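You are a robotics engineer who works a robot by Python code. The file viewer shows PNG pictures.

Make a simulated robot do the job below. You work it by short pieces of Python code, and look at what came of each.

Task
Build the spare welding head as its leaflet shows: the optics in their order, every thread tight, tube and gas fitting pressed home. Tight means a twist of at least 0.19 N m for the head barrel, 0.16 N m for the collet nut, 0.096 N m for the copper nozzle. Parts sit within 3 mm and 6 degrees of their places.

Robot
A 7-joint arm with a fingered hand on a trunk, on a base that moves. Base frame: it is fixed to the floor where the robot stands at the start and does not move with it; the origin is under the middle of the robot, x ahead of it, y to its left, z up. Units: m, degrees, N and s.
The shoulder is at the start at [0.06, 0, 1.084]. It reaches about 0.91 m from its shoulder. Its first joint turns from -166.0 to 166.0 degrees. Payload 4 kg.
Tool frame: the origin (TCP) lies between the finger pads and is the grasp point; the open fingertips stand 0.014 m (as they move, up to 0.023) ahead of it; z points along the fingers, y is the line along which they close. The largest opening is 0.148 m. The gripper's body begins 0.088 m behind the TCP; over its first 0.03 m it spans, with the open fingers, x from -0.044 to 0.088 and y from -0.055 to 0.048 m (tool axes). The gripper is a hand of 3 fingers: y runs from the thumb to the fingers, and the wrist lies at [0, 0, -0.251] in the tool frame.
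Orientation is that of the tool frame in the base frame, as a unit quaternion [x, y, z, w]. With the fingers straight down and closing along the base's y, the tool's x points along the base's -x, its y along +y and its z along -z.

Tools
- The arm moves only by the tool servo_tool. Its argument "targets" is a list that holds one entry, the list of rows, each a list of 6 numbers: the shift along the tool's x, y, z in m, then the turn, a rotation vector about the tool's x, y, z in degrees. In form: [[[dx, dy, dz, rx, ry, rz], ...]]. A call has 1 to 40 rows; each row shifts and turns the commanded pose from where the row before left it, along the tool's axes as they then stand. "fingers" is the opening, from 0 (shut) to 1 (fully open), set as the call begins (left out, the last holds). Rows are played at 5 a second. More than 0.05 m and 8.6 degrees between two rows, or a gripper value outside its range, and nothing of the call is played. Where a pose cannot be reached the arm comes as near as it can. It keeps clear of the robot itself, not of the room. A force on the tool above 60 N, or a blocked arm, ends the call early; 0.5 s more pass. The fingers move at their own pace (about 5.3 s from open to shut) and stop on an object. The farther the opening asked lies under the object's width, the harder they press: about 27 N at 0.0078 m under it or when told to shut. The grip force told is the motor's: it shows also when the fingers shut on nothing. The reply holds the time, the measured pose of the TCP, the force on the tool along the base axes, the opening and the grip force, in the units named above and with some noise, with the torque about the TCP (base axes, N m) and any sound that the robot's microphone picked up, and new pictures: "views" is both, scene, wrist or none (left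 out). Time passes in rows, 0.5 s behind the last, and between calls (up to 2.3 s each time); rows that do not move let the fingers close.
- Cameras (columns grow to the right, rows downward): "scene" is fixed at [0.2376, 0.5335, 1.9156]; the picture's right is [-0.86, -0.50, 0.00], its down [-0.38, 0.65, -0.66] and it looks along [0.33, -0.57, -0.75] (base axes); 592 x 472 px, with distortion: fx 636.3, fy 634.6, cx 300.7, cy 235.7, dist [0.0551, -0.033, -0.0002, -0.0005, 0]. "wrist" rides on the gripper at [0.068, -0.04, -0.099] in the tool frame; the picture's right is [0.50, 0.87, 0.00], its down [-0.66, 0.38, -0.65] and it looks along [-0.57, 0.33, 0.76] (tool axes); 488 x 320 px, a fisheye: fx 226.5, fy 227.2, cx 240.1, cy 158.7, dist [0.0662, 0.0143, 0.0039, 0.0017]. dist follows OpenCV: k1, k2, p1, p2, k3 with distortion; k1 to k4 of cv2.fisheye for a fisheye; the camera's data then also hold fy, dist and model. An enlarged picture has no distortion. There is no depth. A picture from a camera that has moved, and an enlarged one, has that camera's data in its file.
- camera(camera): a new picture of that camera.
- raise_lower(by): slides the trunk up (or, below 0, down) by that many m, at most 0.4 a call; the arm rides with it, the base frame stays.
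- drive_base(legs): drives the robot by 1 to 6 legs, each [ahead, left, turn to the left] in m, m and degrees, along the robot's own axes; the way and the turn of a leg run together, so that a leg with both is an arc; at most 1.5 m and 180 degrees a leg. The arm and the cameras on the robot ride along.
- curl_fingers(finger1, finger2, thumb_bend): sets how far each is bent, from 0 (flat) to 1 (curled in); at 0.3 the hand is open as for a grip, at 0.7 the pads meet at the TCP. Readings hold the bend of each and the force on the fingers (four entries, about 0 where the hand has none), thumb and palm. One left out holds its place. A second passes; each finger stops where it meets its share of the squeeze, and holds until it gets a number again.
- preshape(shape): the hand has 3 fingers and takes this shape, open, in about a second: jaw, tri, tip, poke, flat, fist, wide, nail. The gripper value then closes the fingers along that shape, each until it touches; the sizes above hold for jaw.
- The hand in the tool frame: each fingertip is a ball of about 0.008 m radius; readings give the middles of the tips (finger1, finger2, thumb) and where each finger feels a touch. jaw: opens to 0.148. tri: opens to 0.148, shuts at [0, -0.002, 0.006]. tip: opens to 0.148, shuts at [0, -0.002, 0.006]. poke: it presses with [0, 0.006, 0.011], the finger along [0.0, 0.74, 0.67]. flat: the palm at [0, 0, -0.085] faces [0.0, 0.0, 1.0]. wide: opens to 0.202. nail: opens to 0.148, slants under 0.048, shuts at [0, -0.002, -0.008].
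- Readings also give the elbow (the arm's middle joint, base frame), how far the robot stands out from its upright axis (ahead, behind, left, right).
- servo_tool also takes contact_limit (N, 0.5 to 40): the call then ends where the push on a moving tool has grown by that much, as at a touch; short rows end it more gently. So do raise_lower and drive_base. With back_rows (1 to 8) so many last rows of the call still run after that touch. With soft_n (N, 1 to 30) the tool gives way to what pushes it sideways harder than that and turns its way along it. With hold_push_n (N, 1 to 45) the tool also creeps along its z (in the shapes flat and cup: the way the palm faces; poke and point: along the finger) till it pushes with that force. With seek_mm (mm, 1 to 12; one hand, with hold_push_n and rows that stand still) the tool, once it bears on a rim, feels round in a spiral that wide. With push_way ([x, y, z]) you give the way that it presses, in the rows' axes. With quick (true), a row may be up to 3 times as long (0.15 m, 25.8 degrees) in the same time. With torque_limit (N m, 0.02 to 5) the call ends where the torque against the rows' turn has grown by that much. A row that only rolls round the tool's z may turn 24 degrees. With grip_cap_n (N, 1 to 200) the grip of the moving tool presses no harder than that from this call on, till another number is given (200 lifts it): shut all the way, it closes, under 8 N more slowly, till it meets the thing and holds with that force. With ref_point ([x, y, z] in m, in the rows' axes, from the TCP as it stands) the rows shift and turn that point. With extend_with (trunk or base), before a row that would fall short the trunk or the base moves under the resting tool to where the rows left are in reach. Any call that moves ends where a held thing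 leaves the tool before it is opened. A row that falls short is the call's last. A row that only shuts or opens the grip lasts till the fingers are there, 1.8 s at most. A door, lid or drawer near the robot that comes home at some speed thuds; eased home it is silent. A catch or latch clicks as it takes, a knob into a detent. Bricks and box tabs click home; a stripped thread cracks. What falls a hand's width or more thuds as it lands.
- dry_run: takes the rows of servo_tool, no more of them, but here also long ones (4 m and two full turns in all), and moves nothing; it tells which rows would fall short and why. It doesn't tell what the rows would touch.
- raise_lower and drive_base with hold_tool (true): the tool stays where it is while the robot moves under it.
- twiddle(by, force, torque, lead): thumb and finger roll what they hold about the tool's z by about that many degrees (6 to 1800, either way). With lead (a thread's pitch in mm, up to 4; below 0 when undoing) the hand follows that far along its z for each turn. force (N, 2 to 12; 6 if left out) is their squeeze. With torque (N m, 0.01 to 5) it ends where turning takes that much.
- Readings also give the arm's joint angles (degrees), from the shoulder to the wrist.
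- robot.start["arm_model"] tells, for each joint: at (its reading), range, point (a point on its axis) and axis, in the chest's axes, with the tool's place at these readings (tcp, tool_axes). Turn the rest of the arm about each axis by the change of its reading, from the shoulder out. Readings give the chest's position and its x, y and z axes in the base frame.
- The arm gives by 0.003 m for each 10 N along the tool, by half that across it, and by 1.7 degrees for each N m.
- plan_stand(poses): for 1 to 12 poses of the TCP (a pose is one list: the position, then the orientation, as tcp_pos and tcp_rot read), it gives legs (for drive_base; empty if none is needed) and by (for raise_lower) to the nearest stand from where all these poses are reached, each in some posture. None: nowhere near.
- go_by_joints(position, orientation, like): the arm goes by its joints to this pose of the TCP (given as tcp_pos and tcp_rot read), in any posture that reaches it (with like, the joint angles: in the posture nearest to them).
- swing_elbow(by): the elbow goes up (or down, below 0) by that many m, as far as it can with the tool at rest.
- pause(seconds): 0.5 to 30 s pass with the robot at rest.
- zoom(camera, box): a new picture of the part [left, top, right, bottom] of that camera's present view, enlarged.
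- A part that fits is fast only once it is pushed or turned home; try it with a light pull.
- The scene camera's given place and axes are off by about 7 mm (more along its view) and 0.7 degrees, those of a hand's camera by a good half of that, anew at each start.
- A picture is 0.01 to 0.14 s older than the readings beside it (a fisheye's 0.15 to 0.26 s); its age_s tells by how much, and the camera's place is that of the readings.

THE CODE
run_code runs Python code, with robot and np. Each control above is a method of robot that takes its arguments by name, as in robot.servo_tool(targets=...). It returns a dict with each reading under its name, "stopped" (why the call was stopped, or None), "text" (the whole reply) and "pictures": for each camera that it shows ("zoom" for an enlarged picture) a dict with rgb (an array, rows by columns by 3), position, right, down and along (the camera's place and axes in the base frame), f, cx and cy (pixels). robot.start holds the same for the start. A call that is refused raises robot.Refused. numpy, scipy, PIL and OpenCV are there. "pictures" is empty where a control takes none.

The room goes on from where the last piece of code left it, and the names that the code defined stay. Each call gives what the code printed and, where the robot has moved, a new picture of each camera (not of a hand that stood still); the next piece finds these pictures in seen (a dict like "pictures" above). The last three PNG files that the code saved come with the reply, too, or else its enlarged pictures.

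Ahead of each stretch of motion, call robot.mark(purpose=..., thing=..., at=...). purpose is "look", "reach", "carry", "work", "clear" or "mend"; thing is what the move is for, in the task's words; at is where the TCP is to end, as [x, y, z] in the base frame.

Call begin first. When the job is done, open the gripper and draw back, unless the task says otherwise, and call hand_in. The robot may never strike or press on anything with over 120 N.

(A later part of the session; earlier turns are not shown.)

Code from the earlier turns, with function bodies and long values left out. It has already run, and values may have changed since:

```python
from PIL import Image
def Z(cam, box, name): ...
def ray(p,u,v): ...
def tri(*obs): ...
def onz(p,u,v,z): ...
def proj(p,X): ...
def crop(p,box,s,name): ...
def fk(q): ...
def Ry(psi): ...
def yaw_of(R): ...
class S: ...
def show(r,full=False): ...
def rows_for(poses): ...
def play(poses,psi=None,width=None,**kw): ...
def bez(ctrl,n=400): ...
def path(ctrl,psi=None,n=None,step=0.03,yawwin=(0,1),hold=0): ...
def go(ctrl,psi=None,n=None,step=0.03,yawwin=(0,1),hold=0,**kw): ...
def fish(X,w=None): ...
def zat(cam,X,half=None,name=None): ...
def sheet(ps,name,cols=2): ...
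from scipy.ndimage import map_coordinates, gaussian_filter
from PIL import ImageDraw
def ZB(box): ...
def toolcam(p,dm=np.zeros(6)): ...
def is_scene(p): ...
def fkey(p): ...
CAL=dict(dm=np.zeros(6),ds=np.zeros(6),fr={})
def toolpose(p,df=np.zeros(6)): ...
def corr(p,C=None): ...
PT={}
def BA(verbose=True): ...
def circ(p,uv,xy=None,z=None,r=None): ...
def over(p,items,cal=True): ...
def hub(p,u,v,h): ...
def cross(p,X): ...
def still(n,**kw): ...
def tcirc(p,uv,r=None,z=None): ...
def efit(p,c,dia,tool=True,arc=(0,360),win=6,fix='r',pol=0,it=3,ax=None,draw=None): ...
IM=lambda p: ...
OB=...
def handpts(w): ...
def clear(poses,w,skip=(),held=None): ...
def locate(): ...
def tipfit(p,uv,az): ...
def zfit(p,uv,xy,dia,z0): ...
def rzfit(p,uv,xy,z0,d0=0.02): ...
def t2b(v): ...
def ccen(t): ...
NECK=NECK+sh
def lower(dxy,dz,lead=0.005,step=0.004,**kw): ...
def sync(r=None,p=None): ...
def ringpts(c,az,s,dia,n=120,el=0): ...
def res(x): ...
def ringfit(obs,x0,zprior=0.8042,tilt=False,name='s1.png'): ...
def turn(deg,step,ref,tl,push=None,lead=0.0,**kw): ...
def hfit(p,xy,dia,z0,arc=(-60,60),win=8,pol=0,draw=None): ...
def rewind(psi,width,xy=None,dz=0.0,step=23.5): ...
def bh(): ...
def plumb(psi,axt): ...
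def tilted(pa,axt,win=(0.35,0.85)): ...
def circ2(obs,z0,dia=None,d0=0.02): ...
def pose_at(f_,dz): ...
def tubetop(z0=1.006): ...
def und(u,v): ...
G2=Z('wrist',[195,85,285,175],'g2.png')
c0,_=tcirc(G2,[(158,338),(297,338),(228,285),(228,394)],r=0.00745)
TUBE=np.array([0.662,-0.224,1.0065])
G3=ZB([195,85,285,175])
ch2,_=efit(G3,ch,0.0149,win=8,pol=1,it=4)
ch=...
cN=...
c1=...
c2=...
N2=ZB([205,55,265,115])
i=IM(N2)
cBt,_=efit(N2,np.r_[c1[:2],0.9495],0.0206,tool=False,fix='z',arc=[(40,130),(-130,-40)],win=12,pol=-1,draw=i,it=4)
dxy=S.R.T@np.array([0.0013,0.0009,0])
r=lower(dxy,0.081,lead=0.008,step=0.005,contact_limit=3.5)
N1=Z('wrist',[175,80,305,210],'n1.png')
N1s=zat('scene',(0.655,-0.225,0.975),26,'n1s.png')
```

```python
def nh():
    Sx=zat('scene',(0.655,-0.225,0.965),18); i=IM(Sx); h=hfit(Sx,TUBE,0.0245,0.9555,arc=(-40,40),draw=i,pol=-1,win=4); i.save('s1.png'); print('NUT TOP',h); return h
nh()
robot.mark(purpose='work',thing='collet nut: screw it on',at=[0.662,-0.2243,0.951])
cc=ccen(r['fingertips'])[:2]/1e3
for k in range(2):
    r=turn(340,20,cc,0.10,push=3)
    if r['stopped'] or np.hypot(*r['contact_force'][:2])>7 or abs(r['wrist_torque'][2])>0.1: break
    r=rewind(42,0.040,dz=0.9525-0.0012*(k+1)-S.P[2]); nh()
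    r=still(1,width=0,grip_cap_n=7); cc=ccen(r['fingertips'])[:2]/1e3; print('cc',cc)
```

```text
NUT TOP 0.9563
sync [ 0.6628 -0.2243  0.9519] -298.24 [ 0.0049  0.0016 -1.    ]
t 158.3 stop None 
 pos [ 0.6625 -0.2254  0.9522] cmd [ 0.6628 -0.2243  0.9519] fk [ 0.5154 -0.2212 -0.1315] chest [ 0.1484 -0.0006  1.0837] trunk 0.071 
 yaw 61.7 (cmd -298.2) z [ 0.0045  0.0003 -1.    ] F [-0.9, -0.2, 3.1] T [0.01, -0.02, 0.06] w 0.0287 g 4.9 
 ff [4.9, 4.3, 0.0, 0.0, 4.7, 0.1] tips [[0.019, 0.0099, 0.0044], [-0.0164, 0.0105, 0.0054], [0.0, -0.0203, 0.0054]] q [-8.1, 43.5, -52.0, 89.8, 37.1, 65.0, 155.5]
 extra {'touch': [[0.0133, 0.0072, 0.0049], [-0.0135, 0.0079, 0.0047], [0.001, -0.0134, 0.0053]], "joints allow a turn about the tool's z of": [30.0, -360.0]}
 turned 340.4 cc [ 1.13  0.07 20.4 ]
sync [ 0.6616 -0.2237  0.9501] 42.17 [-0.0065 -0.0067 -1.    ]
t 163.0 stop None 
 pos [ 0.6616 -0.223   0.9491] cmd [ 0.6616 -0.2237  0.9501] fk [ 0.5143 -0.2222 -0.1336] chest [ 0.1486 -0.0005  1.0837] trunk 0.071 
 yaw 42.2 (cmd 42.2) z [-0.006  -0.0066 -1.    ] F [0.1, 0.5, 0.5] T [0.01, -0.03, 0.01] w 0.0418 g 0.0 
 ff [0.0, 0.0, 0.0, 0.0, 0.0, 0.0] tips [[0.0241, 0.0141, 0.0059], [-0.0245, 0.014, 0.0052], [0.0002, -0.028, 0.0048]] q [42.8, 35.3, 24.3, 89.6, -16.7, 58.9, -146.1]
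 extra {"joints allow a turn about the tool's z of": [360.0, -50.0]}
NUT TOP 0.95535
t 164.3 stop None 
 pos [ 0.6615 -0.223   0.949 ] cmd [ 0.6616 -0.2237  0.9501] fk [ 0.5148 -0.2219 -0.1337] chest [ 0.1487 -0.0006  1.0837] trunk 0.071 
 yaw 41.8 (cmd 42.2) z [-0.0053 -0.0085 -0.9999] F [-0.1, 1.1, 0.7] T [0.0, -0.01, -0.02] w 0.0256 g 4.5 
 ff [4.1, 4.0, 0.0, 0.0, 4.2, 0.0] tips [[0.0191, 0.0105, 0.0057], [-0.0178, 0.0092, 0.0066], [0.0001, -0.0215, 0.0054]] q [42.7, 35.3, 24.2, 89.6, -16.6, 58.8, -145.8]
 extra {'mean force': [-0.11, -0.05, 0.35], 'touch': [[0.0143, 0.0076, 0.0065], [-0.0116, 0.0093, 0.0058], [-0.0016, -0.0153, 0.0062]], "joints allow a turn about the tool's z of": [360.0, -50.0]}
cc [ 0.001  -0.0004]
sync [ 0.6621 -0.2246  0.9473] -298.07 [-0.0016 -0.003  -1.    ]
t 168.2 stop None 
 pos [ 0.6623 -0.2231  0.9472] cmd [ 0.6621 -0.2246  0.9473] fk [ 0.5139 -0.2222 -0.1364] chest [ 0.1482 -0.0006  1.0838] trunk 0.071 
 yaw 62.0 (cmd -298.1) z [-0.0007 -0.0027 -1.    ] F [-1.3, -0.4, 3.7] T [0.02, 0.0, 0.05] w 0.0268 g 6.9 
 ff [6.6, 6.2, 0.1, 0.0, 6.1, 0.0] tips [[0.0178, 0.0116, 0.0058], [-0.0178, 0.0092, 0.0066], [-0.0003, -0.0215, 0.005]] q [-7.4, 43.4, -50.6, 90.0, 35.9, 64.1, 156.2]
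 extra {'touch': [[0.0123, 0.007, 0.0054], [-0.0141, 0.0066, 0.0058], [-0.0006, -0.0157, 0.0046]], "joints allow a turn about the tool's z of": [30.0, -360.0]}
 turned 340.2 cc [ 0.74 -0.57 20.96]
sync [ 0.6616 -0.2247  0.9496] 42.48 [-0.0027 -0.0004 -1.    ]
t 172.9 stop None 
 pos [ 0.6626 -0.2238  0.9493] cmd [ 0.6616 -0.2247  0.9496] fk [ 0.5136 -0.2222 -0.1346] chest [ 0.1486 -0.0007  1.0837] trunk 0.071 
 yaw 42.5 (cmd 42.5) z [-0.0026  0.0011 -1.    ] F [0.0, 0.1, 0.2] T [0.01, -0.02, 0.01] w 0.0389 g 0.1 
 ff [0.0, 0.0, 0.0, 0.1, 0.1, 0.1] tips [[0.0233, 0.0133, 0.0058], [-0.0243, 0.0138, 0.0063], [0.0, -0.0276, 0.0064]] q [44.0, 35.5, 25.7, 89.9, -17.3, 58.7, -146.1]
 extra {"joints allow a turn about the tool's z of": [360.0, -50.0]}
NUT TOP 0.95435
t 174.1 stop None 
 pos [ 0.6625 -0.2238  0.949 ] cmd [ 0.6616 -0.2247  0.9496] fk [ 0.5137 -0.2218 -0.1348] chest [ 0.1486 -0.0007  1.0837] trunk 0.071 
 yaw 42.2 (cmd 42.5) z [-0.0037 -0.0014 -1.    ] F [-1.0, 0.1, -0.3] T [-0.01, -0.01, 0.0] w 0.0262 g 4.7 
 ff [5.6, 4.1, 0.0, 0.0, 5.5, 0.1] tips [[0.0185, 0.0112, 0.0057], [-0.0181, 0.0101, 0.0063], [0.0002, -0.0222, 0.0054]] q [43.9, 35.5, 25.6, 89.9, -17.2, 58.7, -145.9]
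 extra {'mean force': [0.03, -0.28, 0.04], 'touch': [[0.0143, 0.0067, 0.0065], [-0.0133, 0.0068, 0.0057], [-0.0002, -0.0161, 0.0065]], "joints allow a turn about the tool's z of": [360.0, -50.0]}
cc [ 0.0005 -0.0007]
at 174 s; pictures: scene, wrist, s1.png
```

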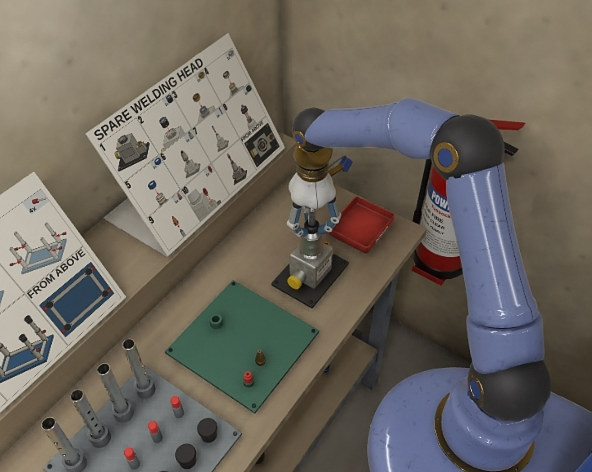

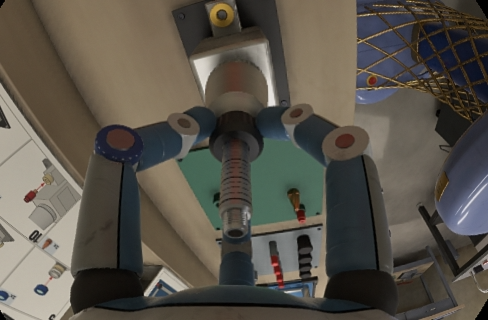

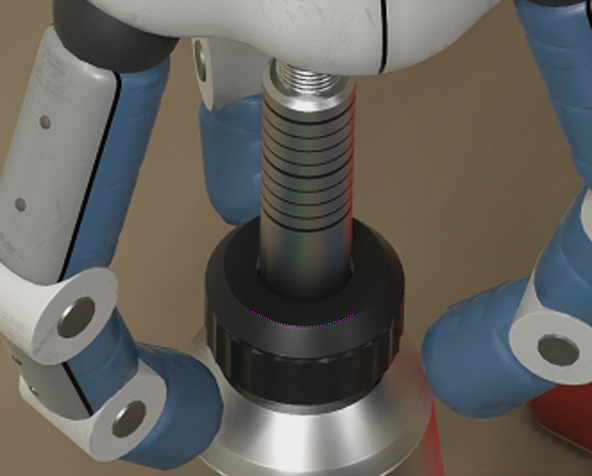

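```python
for k in range(2):
    r=turn(340,20,cc,0.10,lead=0.001)
    if r['stopped'] or np.hypot(*r['contact_force'][:2])>7 or abs(r['wrist_torque'][2])>0.09: break
    r=rewind(42,0.040,dz=0.9495-S.P[2]); nh()
    r=still(1,width=0,grip_cap_n=7); cc=ccen(r['fingertips'])[:2]/1e3; print('cc',cc)
nh()
```

```text
sync [ 0.6614 -0.2241  0.9485] -298.13 [-0.0003 -0.0011 -1.    ]
t 178.0 stop None 
 pos [ 0.6615 -0.2232  0.9485] cmd [ 0.6614 -0.2241  0.9485] fk [ 0.5139 -0.2223 -0.1357] chest [ 0.1486 -0.0006  1.0837] trunk 0.071 
 yaw 61.8 (cmd -298.1) z [-0.0017 -0.001  -1.    ] F [-1.2, -0.2, 1.7] T [0.02, -0.01, 0.03] w 0.0246 g 5.0 
 ff [6.8, 6.2, 0.1, 0.1, 7.2, 0.1] tips [[0.0174, 0.0098, 0.0063], [-0.0178, 0.0094, 0.006], [-0.0007, -0.0211, 0.0062]] q [-6.8, 42.8, -49.6, 90.1, 35.2, 63.7, 156.6]
 extra {'touch': [[0.013, 0.0066, 0.0061], [-0.0133, 0.0081, 0.0057], [-0.0008, -0.0152, 0.0054]], "joints allow a turn about the tool's z of": [30.0, -360.0]}
 turned 340.6 cc [-0.08 -0.71 20.4 ]
sync [ 0.6614 -0.2246  0.9477] 42.5 [-0.0061  0.0003 -1.    ]
t 182.7 stop None 
 pos [ 0.6612 -0.2241  0.9473] cmd [ 0.6614 -0.2246  0.9477] fk [ 0.5135 -0.2223 -0.136 ] chest [ 0.1488 -0.0006  1.0837] trunk 0.071 
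 yaw 42.6 (cmd 42.5) z [-0.0063 -0.0003 -1.    ] F [-0.1, -1.0, 0.1] T [0.03, 0.0, 0.0] w 0.0381 g 0.0 
 ff [0.1, 0.1, 0.0, 0.1, 0.0, 0.0] tips [[0.0249, 0.0141, 0.0073], [-0.0246, 0.0145, 0.0057], [-0.0001, -0.0284, 0.0059]] q [44.6, 35.9, 26.6, 89.8, -18.0, 58.9, -145.6]
 extra {"joints allow a turn about the tool's z of": [360.0, -50.0]}
NUT TOP 0.95345
t 183.9 stop None 
 pos [ 0.6614 -0.2244  0.9475] cmd [ 0.6614 -0.2246  0.9477] fk [ 0.5141 -0.2223 -0.1357] chest [ 0.1488 -0.0007  1.0837] trunk 0.071 
 yaw 42.2 (cmd 42.5) z [-0.0063 -0.0003 -1.    ] F [0.3, -0.2, 0.0] T [-0.01, 0.0, 0.0] w 0.0254 g 7.1 
 ff [6.6, 5.6, 0.1, 0.0, 6.7, 0.0] tips [[0.0192, 0.0099, 0.0064], [-0.0179, 0.0101, 0.0052], [0.0002, -0.021, 0.0063]] q [44.5, 35.9, 26.5, 89.7, -17.9, 58.9, -145.4]
 extra {'mean force': [0.02, -0.15, 0.22], 'touch': [[0.0131, 0.0087, 0.0055], [-0.0135, 0.0069, 0.006], [0.0007, -0.0152, 0.005]], "joints allow a turn about the tool's z of": [360.0, -50.0]}
cc [0.0006 0.0001]
sync [ 0.662  -0.2243  0.9478] -78.26 [-0.003   0.0023 -1.    ]
t 185.9 stop stopped in row 7: the torque grew by the amount asked; the commanded pose is now the measured one 
 pos [ 0.6613 -0.2243  0.9472] cmd [ 0.662  -0.2243  0.9478] fk [ 0.5143 -0.2224 -0.1356] chest [ 0.1485 -0.0005  1.0837] trunk 0.071 
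 yaw -78.2 (cmd -78.3) z [-0.0031  0.0025 -1.    ] F [-1.7, 2.1, 1.1] T [0.02, -0.01, 0.19] w 0.0253 g 7.6 
 ff [6.7, 7.7, 0.0, 0.1, 8.2, 0.0] tips [[0.0178, 0.0092, 0.0065], [-0.018, 0.0115, 0.0063], [0.0002, -0.021, 0.0063]] q [25.8, 33.4, -0.4, 89.7, 0.3, 57.1, -38.3]
 extra {'touch': [[0.013, 0.007, 0.006], [-0.0127, 0.007, 0.006], [0.0008, -0.0157, 0.0059]], "joints allow a turn about the tool's z of": [250.0, -170.0], 'stopped in row 7': 'the torque grew by the amount asked; the commanded pose is now the measured one'}
 turned 120.8 cc [-0.78 -0.2  20.82]
NUT TOP 0.9533
at 186 s; pictures: scene, wrist, s1.png
```

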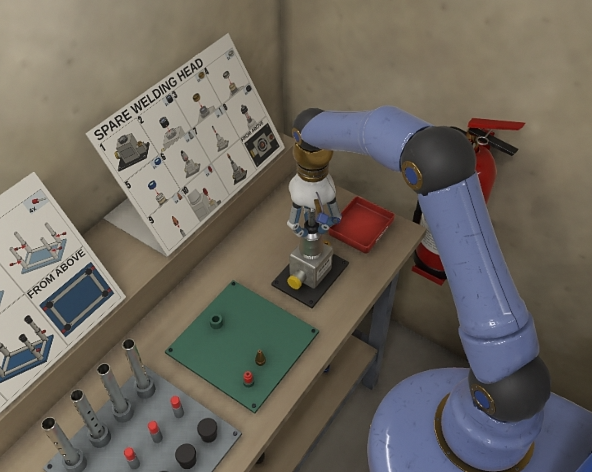

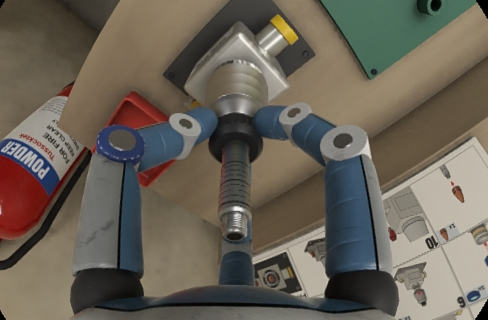

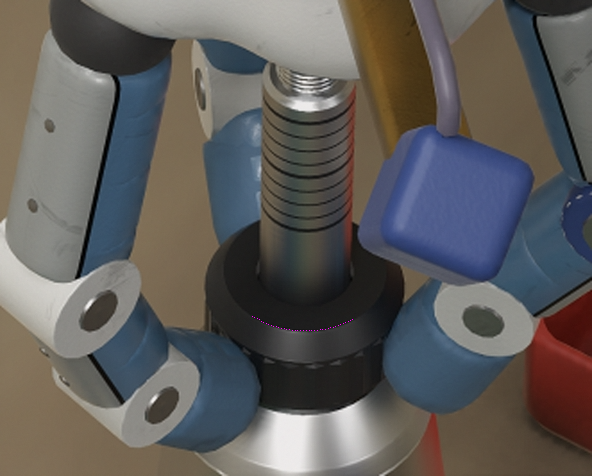

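```python
robot.mark(purpose='work',thing='collet nut: tighten',at=[float(x) for x in S.P])
Sa=zat('scene',(0.655,-0.225,0.955),14)
r=still(1,width=0,grip_cap_n=15); cc=ccen(r['fingertips'])[:2]/1e3
tl=float(np.clip(0.26-r['wrist_torque'][2],0.05,0.26))
r=turn(5,1,cc,tl)
Sb=zat('scene',(0.655,-0.225,0.955),14); sheet([Image.fromarray(np.clip(p['rgb']*2.5,0,255).astype(np.uint8)) for p in (Sa,Sb)],'k.png')
```

```text
t 186.5 stop None 
 pos [ 0.6611 -0.2243  0.947 ] cmd [ 0.662  -0.2243  0.9478] fk [ 0.5137 -0.223  -0.1362] chest [ 0.1485 -0.0005  1.0837] trunk 0.071 
 yaw -78.2 (cmd -78.3) z [-0.0031  0.0025 -1.    ] F [-2.1, 1.7, 0.3] T [0.04, 0.01, 0.23] w 0.0248 g 14.9 
 ff [13.7, 13.4, 0.0, 0.0, 15.0, 0.0] tips [[0.0178, 0.0092, 0.0065], [-0.0167, 0.0108, 0.0063], [0.0003, -0.0195, 0.0061]] q [25.9, 33.4, -0.4, 89.8, 0.3, 57.0, -38.3]
 extra {'mean force': [-1.45, 1.64, 0.25], 'touch': [[0.0125, 0.0084, 0.0051], [-0.014, 0.0069, 0.006], [0.0004, -0.0151, 0.005]], "joints allow a turn about the tool's z of": [250.0, -170.0]}
sync [ 0.6615 -0.2241  0.9478] -78.99 [-0.0028  0.0031 -1.    ]
t 187.5 stop stopped in row 3: the torque grew by the amount asked; the commanded pose is now the measured one 
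 pos [ 0.6611 -0.224   0.9471] cmd [ 0.6615 -0.2241  0.9478] fk [ 0.5142 -0.2219 -0.1361] chest [ 0.1486 -0.0005  1.0837] trunk 0.071 
 yaw -79.0 (cmd -79.0) z [-0.0018  0.0041 -1.    ] F [-0.3, 1.5, 0.7] T [-0.01, 0.01, 0.24] w 0.0248 g 14.9 
 ff [14.1, 15.4, 0.0, 0.0, 15.6, 0.0] tips [[0.017, 0.0081, 0.0057], [-0.0177, 0.01, 0.0057], [0.0003, -0.0195, 0.0061]] q [25.7, 33.4, -0.5, 89.8, 0.4, 57.0, -37.6]
 extra {'touch': [[0.0112, 0.0084, 0.0066], [-0.0141, 0.0078, 0.0058], [0.0009, -0.0155, 0.0059]], "joints allow a turn about the tool's z of": [250.0, -180.0], 'stopped in row 3': 'the torque grew by the amount asked; the commanded pose is now the measured one'}
 turned 0.7 cc [-0.84  0.04 19.58]
at 188 s; pictures: scene, wrist, k.png
```

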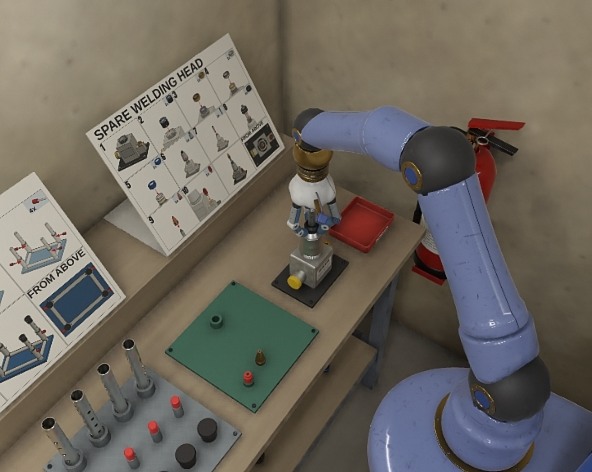

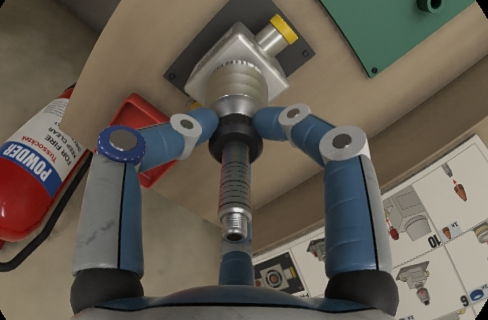

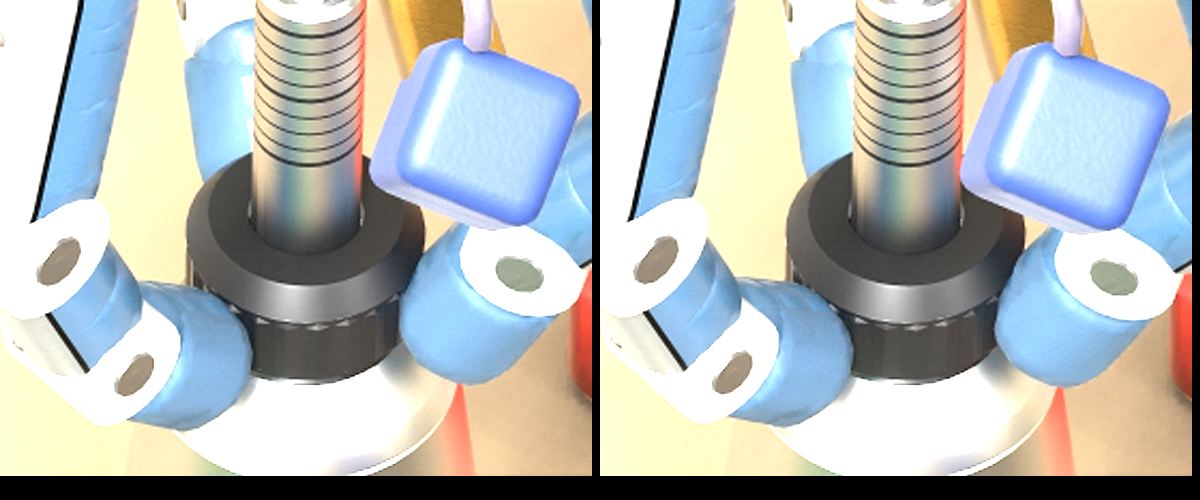

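```python
OB['stack']=(NECK[0],NECK[1],[(0.027,0.88),(0.025,0.90),(0.021,0.926),(0.0157,0.954),(0.007,1.008)])
robot.mark(purpose='clear',thing='collet nut',at=[0.662,-0.224,1.035])
r=still(1,width=0.040); sync()
nz=PT['nozzle']; p=zat('scene',(0.629,0.02,0.83),14); c,_=efit(p,nz,0.006,tool=False,fix='',win=8,arc=(60,300),it=4); print(nz)
pa=path([S.P+[0,0,0.12],S.P+[0,0.01,0.17],[nz[0],nz[1]-0.03,1.02],[nz[0],nz[1],0.93],[nz[0],nz[1],0.812]],psi=25,step=0.045,hold=1,yawwin=(0.1,0.9))
cl=clear(pa,0.040); print(len(pa),cl,clear([(np.r_[nz[:2],0.802],Ry(25))],0.04))
if min(cl.values())>2.5 and np.linalg.norm(c-nz)<0.002:
    robot.mark(purpose='reach',thing='copper nozzle',at=[float(nz[0]),float(nz[1]),0.802])
    r=play(pa,psi=25)
    G1=Z('wrist',[190,85,290,185],'g1.png'); print(toolpose(G1)[0])
```

```text
t 188.7 stop None 
 pos [ 0.6604 -0.2239  0.9472] cmd [ 0.6615 -0.2241  0.9478] fk [ 0.5144 -0.2216 -0.1361] chest [ 0.1487 -0.0007  1.0837] trunk 0.071 
 yaw -79.4 (cmd -79.0) z [-0.0015  0.0013 -1.    ] F [0.0, -0.3, -0.3] T [-0.01, -0.01, -0.02] w 0.0392 g 0.1 
 ff [0.0, 0.0, 0.0, 0.0, 0.0, 0.0] tips [[0.0236, 0.0139, 0.006], [-0.0234, 0.0139, 0.0058], [-0.0002, -0.0279, 0.0063]] q [25.6, 33.4, -0.6, 89.8, 0.5, 57.0, -37.2]
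 extra {'mean force': [-0.25, 0.23, 0.46], "joints allow a turn about the tool's z of": [250.0, -180.0]}
sync [ 0.6615 -0.224   0.9474] -79.44 [-0.0027  0.0027 -1.    ]
  fit c(mm) [636.82  22.35 829.47] dia 6.00 med 0.03
[0.6371 0.0222 0.8295]
21 {'nozzle': np.float64(7.8), 'red': np.float64(12.6), 'stack': np.float64(2.9)} {'nozzle': np.float64(7.6), 'red': np.float64(10.8)}
t 193.1 stop None 
 pos [0.6388 0.0229 0.8118] cmd [0.6371 0.0222 0.812 ] fk [ 0.4905  0.024  -0.2712] chest [ 0.1488 -0.0006  1.0837] trunk 0.071 
 yaw 25.0 (cmd 25.0) z [-0.0015 -0.0024 -1.    ] F [0.5, 0.0, 0.0] T [-0.03, -0.03, 0.0] w 0.039 g 0.0 
 ff [0.1, 0.1, 0.1, 0.0, 0.0, 0.0] tips [[0.0236, 0.0139, 0.006], [-0.0234, 0.0139, 0.0058], [-0.0002, -0.0279, 0.0063]] q [11.7, 40.0, 18.6, 111.5, -23.1, 32.2, -92.6]
 extra {"joints allow a turn about the tool's z of": [340.0, -110.0]}
g1.png (488, 488, 3) {'position': array([ 0.5941, -0.0419,  0.9133]), 'right': array([-0.819 ,  0.5738, -0.0005]), 'down': array([0.4351, 0.6216, 0.6513]), 'along': array([ 0.3741,  0.5333, -0.7587]), 'f': 1059.2, 'cx': 244.3, 'cy': 360.5, 'age_s': 0.179}
[0.6392 0.0224 0.8138]
at 193 s; pictures: scene, wrist, g1.png
```

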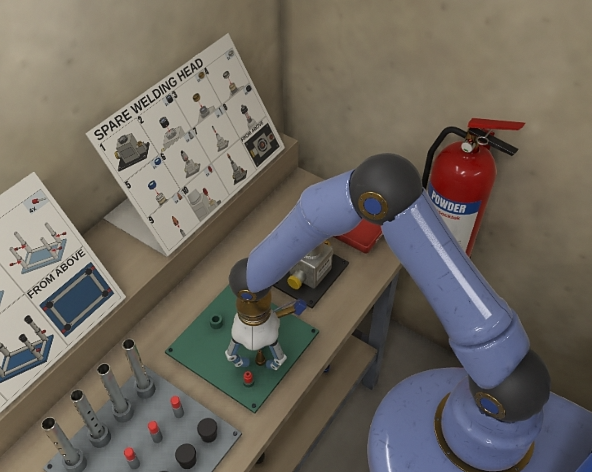

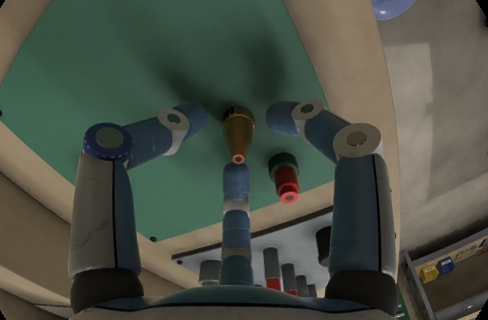

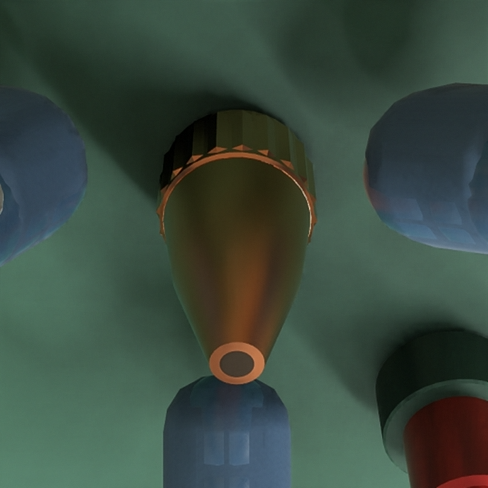

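```python
c0=onz(toolcam(G1,CAL['dm']),237,363,-0.0168); n0,DN=efit(G1,c0,0.006,fix='z',win=3,pol=-1)
print('knurl top',rzfit(G1,[(158,215),(317,215),(237,149)],n0,0.012,0.02),'bottom',zfit(G1,[(237,110)],n0,0.0205,0.024))
T=S.P+t2b([n0[0]*0.8,(n0[1]-0.001)*0.8,0])+[0,0,-(0.8126-0.8032)]; pa=path([[T[0],T[1],S.P[2]-0.003],T],n=4)
r=play(pa,width=0.031)
Ga=ZB([200,105,280,185])
if r['contact_force'][2]<6:
    r=still(5,width=0,grip_cap_n=5,hold_push_n=4); print(ccen(r['fingertips']))
G2=ZB([200,105,280,185]); sheet([Ga,G2],'g2.png')
```

```text
fit c(mm) [  2.45   0.21 -16.8 ] dia 6.05 med 0.00
knurl top [11.3869 20.3967] bottom 21.36
t 194.3 stop None 
 pos [0.6365 0.0209 0.8026] cmd [0.6356 0.0208 0.8026] fk [ 0.488   0.023  -0.2806] chest [ 0.1487 -0.0006  1.0837] trunk 0.071 
 yaw 25.0 (cmd 25.0) z [-0.0015 -0.0024 -1.    ] F [-0.1, -0.2, -0.4] T [0.0, -0.02, -0.01] w 0.0312 g 0.0 
 ff [0.1, 0.0, 0.1, 0.0, 0.1, 0.0] tips [[0.0196, 0.0111, 0.0059], [-0.0201, 0.0107, 0.0066], [-0.0004, -0.0229, 0.006]] q [11.3, 41.0, 17.9, 111.9, -23.7, 30.8, -92.1]
 extra {"joints allow a turn about the tool's z of": [340.0, -110.0]}
t 196.9 stop None 
 pos [0.6376 0.0204 0.8029] cmd [0.6356 0.0208 0.8026] fk [ 0.4878  0.0232 -0.2814] chest [ 0.1483 -0.0006  1.0837] trunk 0.071 
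 yaw 25.0 (cmd 25.0) z [-0.0011 -0.0043 -1.    ] F [0.5, 0.1, 7.1] T [-0.02, 0.02, -0.02] w 0.0197 g 4.9 
 ff [6.3, 6.1, 0.1, 0.1, 6.6, 0.1] tips [[0.0151, 0.008, 0.0048], [-0.0141, 0.0082, 0.0046], [-0.0004, -0.0173, 0.005]] q [11.2, 41.1, 17.8, 111.9, -23.7, 30.7, -92.0]
 extra {'mean force': [-0.37, -0.55, 3.64], 'touch': [[0.01, 0.0061, 0.0079], [-0.0101, 0.0066, 0.0079], [-0.0008, -0.014, 0.009]], "joints allow a turn about the tool's z of": [340.0, -110.0]}
[ 0.44 -0.42 16.9 ]
at 197 s; pictures: scene, wrist, g2.png
```

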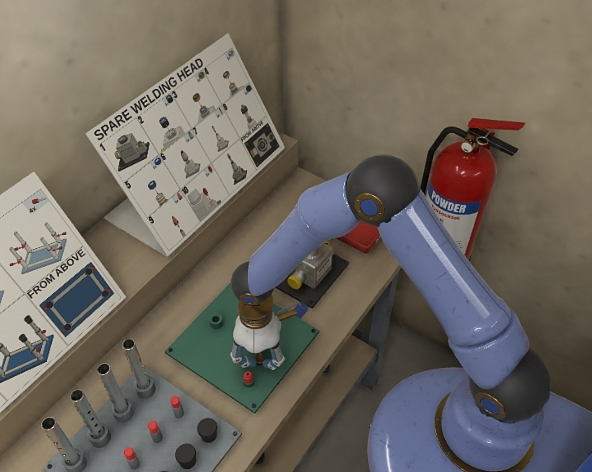

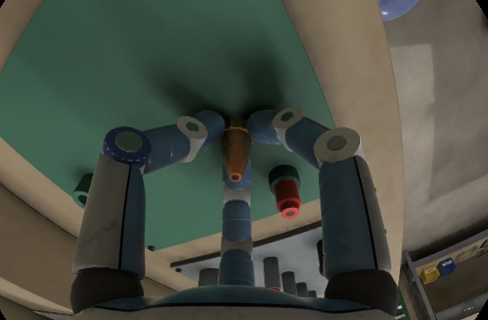

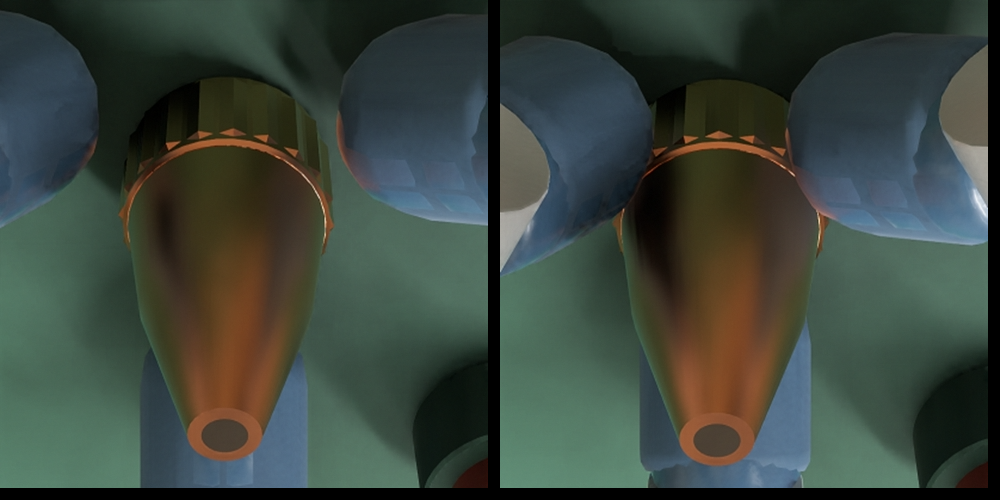

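```python
n1,_=efit(G2,onz(toolcam(G2,CAL['dm']),217,439,-0.026),DN,fix='',win=3,pol=-1,arc=(70,290))
sync(); del OB['nozzle']
robot.mark(purpose='carry',thing='copper nozzle',at=[0.662,-0.224,1.014])
r=play([(S.P+[0,0,z_],S.R) for z_ in (0.004,0.008,0.012)])
G3=ZB([200,105,280,185]); n2,_=efit(G3,n1,DN,fix='',win=10,pol=-1,arc=(70,290),it=4); sheet([G2,G3],'g2.png')
if np.linalg.norm(n2-n1)<0.001 and not r['stopped']:
    sync(); tx=TUBE[:2]-(Ry(25)@np.array([n2[0],n2[1],0]))[:2]
    pa=path([S.P+[0,0,0.11],[0.645,-0.05,1.05],[tx[0],tx[1],1.09],[tx[0],tx[1],1.033]],psi=25,step=0.035,hold=1)
    cl=clear(pa,0.02,held=(0.0105,0.015)); print(len(pa),cl)
    if min(cl.values())>4:
        r=play(pa,psi=25)
        N1=Z('wrist',[185,75,295,185],'n1.png'); N1s=zat('scene',(0.655,-0.225,1.03),26,'n1s.png'); print(toolpose(N1)[0])
        G3=ZB([200,105,280,185]); n3,_=efit(G3,n2,DN,fix='',win=10,pol=-1,arc=(70,290),it=4)
```

```text
fit c(mm) [ -1.61   0.99 -26.  ] dia 6.05 med 0.12
sync [0.6372 0.0208 0.803 ] 24.92 [-0.0016 -0.004  -1.    ]
t 197.9 stop None 
 pos [0.637  0.0206 0.8121] cmd [0.6372 0.0208 0.815 ] fk [ 0.4883  0.0235 -0.2713] chest [ 0.1487 -0.0006  1.0837] trunk 0.071 
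 yaw 25.0 (cmd 24.9) z [-0.0011 -0.0043 -1.    ] F [-0.2, -0.8, 0.2] T [0.05, 0.03, -0.01] w 0.0197 g 4.9 
 ff [4.1, 3.9, 0.0, 0.0, 3.8, 0.1] tips [[0.0151, 0.008, 0.0048], [-0.0141, 0.0082, 0.0046], [-0.0004, -0.0173, 0.005]] q [11.8, 39.8, 18.6, 112.0, -23.2, 31.9, -92.5]
 extra {'touch': [[0.0099, 0.0034, 0.0053], [-0.0075, 0.0058, 0.0053], [-0.0014, -0.0106, 0.0049]], "joints allow a turn about the tool's z of": [340.0, -110.0]}
  fit c(mm) [ -1.78   0.97 -26.  ] dia 6.05 med 0.09
sync [0.637  0.0207 0.8126] 24.94 [-0.001  -0.0044 -1.    ]
19 {'red': np.float64(13.3), 'stack': np.float64(10.1)}
t 201.9 stop None 
 pos [ 0.6587 -0.2272  1.0306] cmd [ 0.6608 -0.2256  1.033 ] fk [ 0.511  -0.2252 -0.0526] chest [ 0.1487 -0.0007  1.0837] trunk 0.071 
 yaw 25.0 (cmd 25.0) z [ 0.0002  0.0082 -1.    ] F [-0.7, -0.1, -0.2] T [0.01, 0.03, 0.02] w 0.0196 g 5.0 
 ff [3.6, 3.4, 0.0, 0.0, 3.6, 0.1] tips [[0.0151, 0.008, 0.0048], [-0.0141, 0.0082, 0.0046], [0.0001, -0.0158, 0.0051]] q [42.4, 29.5, 22.7, 83.1, -11.2, 69.9, -133.6]
 extra {'touch': [[0.0093, 0.0041, 0.0053], [-0.0091, 0.0062, 0.0056], [-0.0008, -0.01, 0.0049]], "joints allow a turn about the tool's z of": [350.0, -70.0]}
n1.png (488, 488, 3) {'position': array([ 0.6134, -0.2926,  1.1314]), 'right': array([-0.8181,  0.5751,  0.0041]), 'down': array([0.434 , 0.6128, 0.6605]), 'along': array([ 0.3772,  0.542 , -0.7509]), 'f': 952.7, 'cx': 244.0, 'cy': 372.7, 'age_s': 0.182}
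[ 0.6589 -0.2271  1.0328]
  fit c(mm) [ -2.09   1.33 -26.  ] dia 6.05 med 0.02
at 202 s; pictures: scene, wrist, g2.png, n1.png, n1s.png
```

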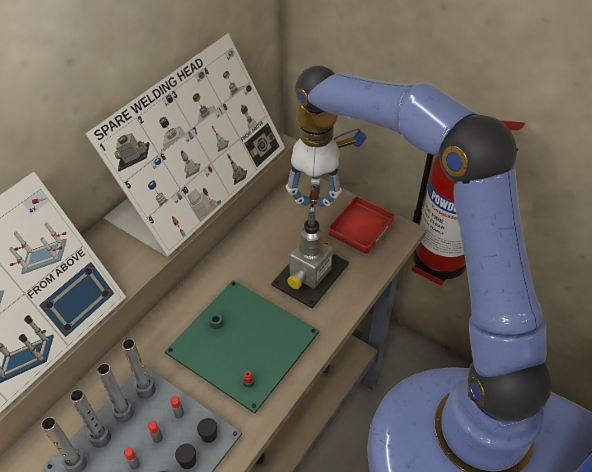

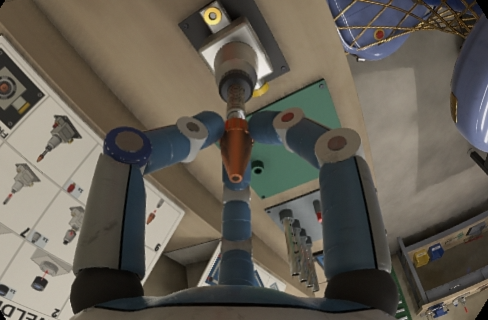

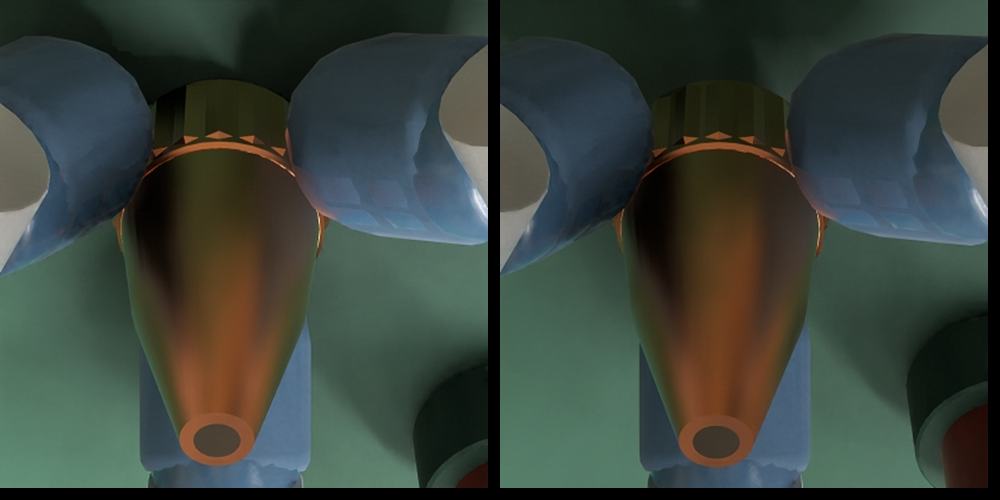

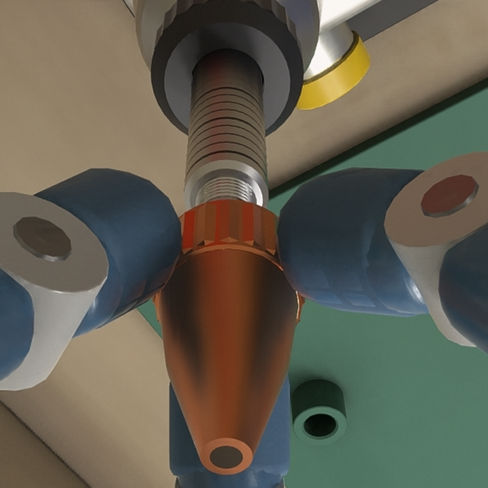

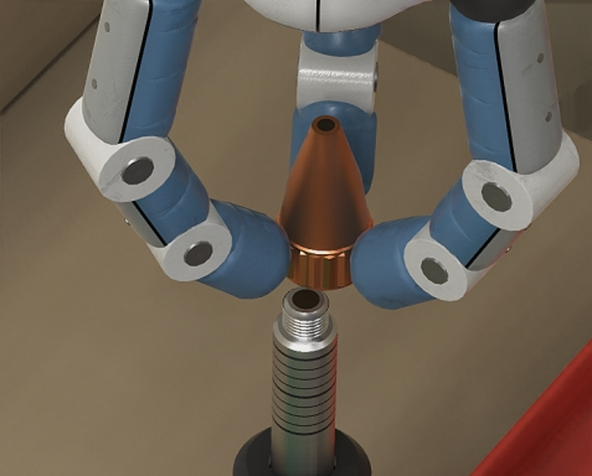

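```python
ntip,e=tri((corr(N1),226,456),(corr(N1s),326,124)); print(ntip,e)
ck=circ2([(N1,[(229,249),(195,254),(262,255),(162,290),(296,292)]),(N1s,[(321,250),(296,244),(346,245)])],1.028,dia=0.0193)
cf=circ2([(N1,[(229,199),(200,205),(258,205),(183,215),(276,216)]),(N1s,[(321,289),(298,284),(344,285)])],1.018,dia=0.0202)
c1=circ2([(N1,[(227,87),(203,95),(251,95),(190,114),(265,114)]),(N1s,[(303,435),(281,428),(325,428),(272,412),(335,412)])],0.973,dia=0.014)
c2=circ2([(N1,[(226,152),(200,161),(252,161),(185,183),(268,183)]),(N1s,[(305,358),(282,351),(328,351),(272,335),(338,335)])],0.993,dia=0.014)
print('tube top by scene',onz(corr(N1s),305.5,299,1.0065))
print('axis',(cf-ntip)/np.linalg.norm(cf-ntip),(ck-ntip)/np.linalg.norm(ck-ntip),'off',c2-cf,c2-ck)
sheet([over(N1,[(ck,[(0.0193,ck[2])]),(cf,[(0.0202,cf[2])]),(c1,[(0.014,c1[2])]),(c2,[(0.014,c2[2])])]),over(N1s,[(ck,[(0.0193,ck[2])]),(cf,[(0.0202,cf[2])]),(c1,[(0.014,c1[2])]),(c2,[(0.014,c2[2])])])],'s1.png',2)
```

```text
[ 0.6593 -0.2261  1.0597] [0.3, 0.3]
  c2 [ 659.51 -225.79 1031.55   20.  ] rms 0.12
  c2 [ 659.41 -225.74 1020.15   20.  ] rms 0.10
  c2 [ 661.61 -223.68  970.82   20.  ] rms 0.14
  c2 [ 661.64 -223.76  995.6    20.  ] rms 0.14
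tube top by scene [ 0.6619 -0.224   1.0065]
axis [ 0.0034  0.0095 -0.9999] [ 0.0085  0.0114 -0.9999] off [ 0.0022  0.002  -0.0246] [ 0.0021  0.002  -0.036 ]
at 202 s; pictures: s1.png
```

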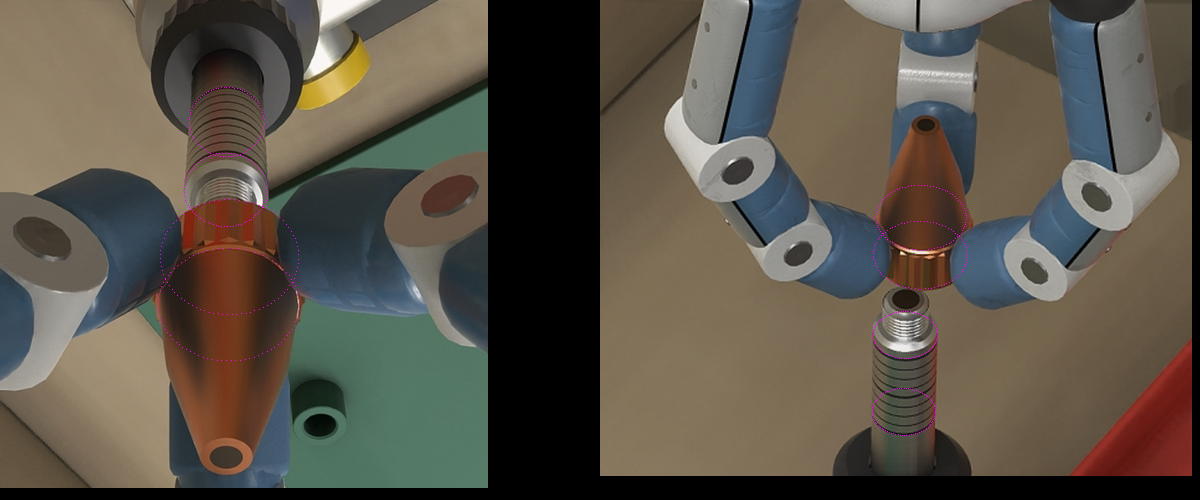

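```python
dxy=S.R.T@np.array([0.0023,0.0020,0])
r=lower(dxy,0.023,lead=0.007,step=0.003,contact_limit=3); sync(); print(ccen(r['fingertips']))
N1=Z('wrist',[185,75,295,185],'n1.png'); N1s=zat('scene',(0.655,-0.225,1.03),26,'n1s.png')
G3=ZB([200,105,280,185]); n4,_=efit(G3,n3,DN,fix='',win=14,pol=-1,arc=(70,290),it=4)
```

```text
t 203.9 stop stopped in row 8: the force on the tool changed by as much as was asked; the commanded pose now lies on the row's line, as far along as the tool got 
 pos [ 0.662  -0.2251  1.014 ] cmd [ 0.6631 -0.2236  1.01  ] fk [ 0.5143 -0.2225 -0.0689] chest [ 0.1486 -0.0006  1.0837] trunk 0.071 
 yaw 25.0 (cmd 25.0) z [ 0.0017  0.0106 -0.9999] F [-0.5, 0.3, 1.0] T [0.0, 0.01, 0.02] w 0.0197 g 5.5 
 ff [4.1, 3.9, 0.0, 0.0, 3.9, 0.1] tips [[0.0139, 0.0092, 0.0047], [-0.0141, 0.0082, 0.0046], [0.0001, -0.0158, 0.0051]] q [41.9, 30.5, 22.5, 84.5, -11.6, 67.4, -132.9]
 extra {'touch': [[0.0094, 0.0052, 0.0052], [-0.0082, 0.0062, 0.0051], [-0.0007, -0.0102, 0.0053]], "joints allow a turn about the tool's z of": [350.0, -70.0], 'stopped in row 8': "the force on the tool changed by as much as was asked; the commanded pose now lies on the row's line, as far along as the tool got"}
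sync [ 0.662  -0.2253  1.0147] 24.9 [ 0.0019  0.0093 -1.    ]
[ 0.19  0.46 16.26]
n1.png (488, 488, 3) {'position': array([ 0.6164, -0.2912,  1.1137]), 'right': array([-0.8176,  0.5757,  0.004 ]), 'down': array([0.4345, 0.6124, 0.6604]), 'along': array([ 0.3778,  0.5417, -0.751 ]), 'f': 952.7, 'cx': 244.0, 'cy': 372.7, 'age_s': 0.188}
  fit c(mm) [ -2.53   1.99 -26.  ] dia 6.05 med 0.03
at 204 s; pictures: scene, wrist, n1.png, n1s.png
```

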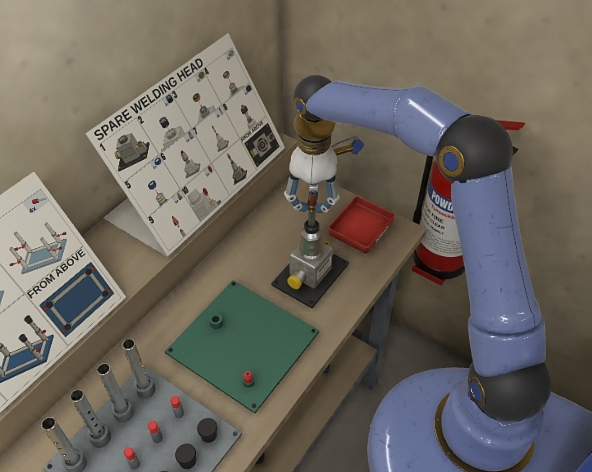

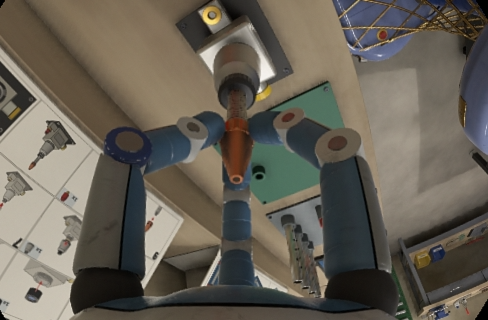

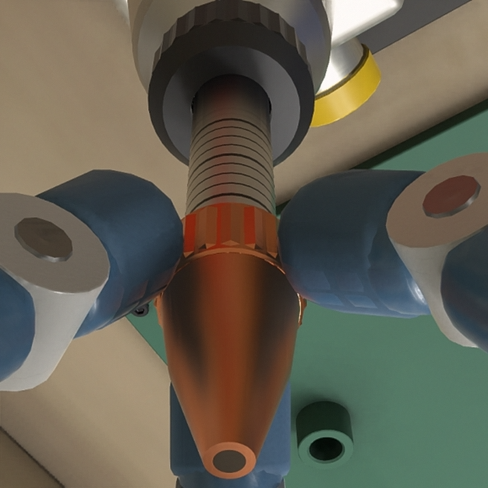

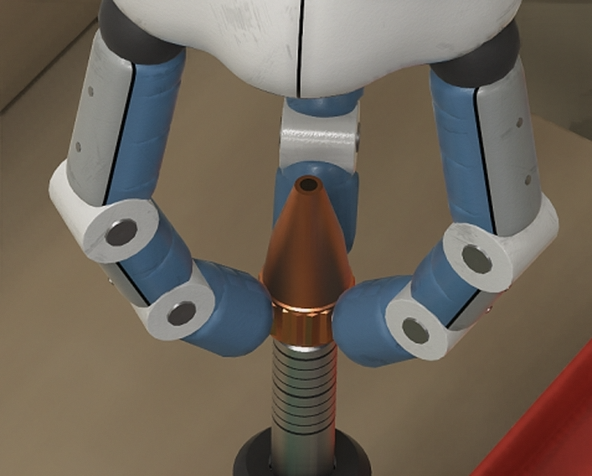

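```python
def zh(z0=1.041):
    Sx=zat('scene',(0.655,-0.225,1.03),18); i=IM(Sx); q=corr(Sx); g=Sx['rgb'].astype(float).mean(-1); best=None
    an=np.linspace(0,2*np.pi,40); E=np.stack([np.cos(an),np.sin(an),0*an],1)
    for z_ in np.arange(z0-0.007,z0+0.004,0.0001):
        for l_ in np.arange(-0.0015,0.0016,0.0001):
            c=np.r_[TUBE[:2],z_]+l_*q['right']; s=map_coordinates(g,proj(q,c+0.0022*E).T[::-1],order=1).mean()-map_coordinates(g,proj(q,c+0.0015*E).T[::-1],order=1).mean()
            if best is None or s>best[0]: best=(s,z_,l_,c)
    dr=ImageDraw.Draw(i)
    for u,v in proj(q,best[3]+0.0018*E): dr.point((u,v),fill=(255,0,255))
    i.save('s1.png'); print('NOZZLE TOP %.4f lateral %.4f score %.0f'%(best[1],best[2],best[0])); return best[1]
zh()
robot.mark(purpose='work',thing='copper nozzle: screw it on',at=[0.662,-0.2243,1.009])
cc=ccen(r['fingertips'])[:2]/1e3
r=turn(324,18,cc,0.07,push=2.5)
if not (r['stopped'] or np.hypot(*r['contact_force'][:2])>5):
    r=rewind(42,0.030,dz=1.0115-S.P[2]); zh()
```

```text
NOZZLE TOP 1.0418 lateral 0.0001 score 28
sync [ 0.6609 -0.2249  1.0132] -299.6 [ 0.0032  0.0093 -1.    ]
t 208.0 stop None 
 pos [ 0.6602 -0.2241  1.0134] cmd [ 0.6609 -0.2249  1.0132] fk [ 0.5136 -0.2223 -0.0709] chest [ 0.1485 -0.0007  1.0837] trunk 0.071 
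 yaw 60.4 (cmd -299.6) z [ 0.0039  0.0092 -0.9999] F [1.1, 0.0, 3.3] T [0.0, -0.04, 0.01] w 0.0192 g 5.0 
 ff [3.7, 3.9, 0.1, 0.1, 4.3, 0.0] tips [[0.0139, 0.0092, 0.0047], [-0.0141, 0.0082, 0.0046], [0.0001, -0.0158, 0.0051]] q [-3.3, 35.7, -44.8, 84.8, 26.4, 70.5, 164.3]
 extra {'touch': [[0.0092, 0.0052, 0.0049], [-0.0092, 0.006, 0.0045], [-0.0008, -0.0106, 0.0041]], "joints allow a turn about the tool's z of": [30.0, -360.0]}
 turned 324.5 cc [ 0.19  0.46 16.26]
sync [ 0.662  -0.2233  1.0107] 42.63 [-0.006  -0.0042 -1.    ]
t 212.7 stop None 
 pos [ 0.6623 -0.2229  1.0112] cmd [ 0.662  -0.2233  1.0107] fk [ 0.5139 -0.2208 -0.0737] chest [ 0.1488 -0.0007  1.0837] trunk 0.071 
 yaw 42.7 (cmd 42.6) z [-0.0049 -0.004  -1.    ] F [0.2, 0.1, -0.4] T [0.0, 0.0, -0.01] w 0.0315 g 0.1 
 ff [0.0, 0.0, 0.0, 0.0, 0.1, 0.0] tips [[0.0194, 0.0107, 0.0059], [-0.0202, 0.0109, 0.0049], [0.0002, -0.0226, 0.0049]] q [43.3, 31.2, 25.4, 85.0, -14.3, 67.3, -148.4]
 extra {"joints allow a turn about the tool's z of": [360.0, -50.0]}
NOZZLE TOP 1.0409 lateral 0.0002 score 41
at 213 s; pictures: scene, wrist, s1.png
```

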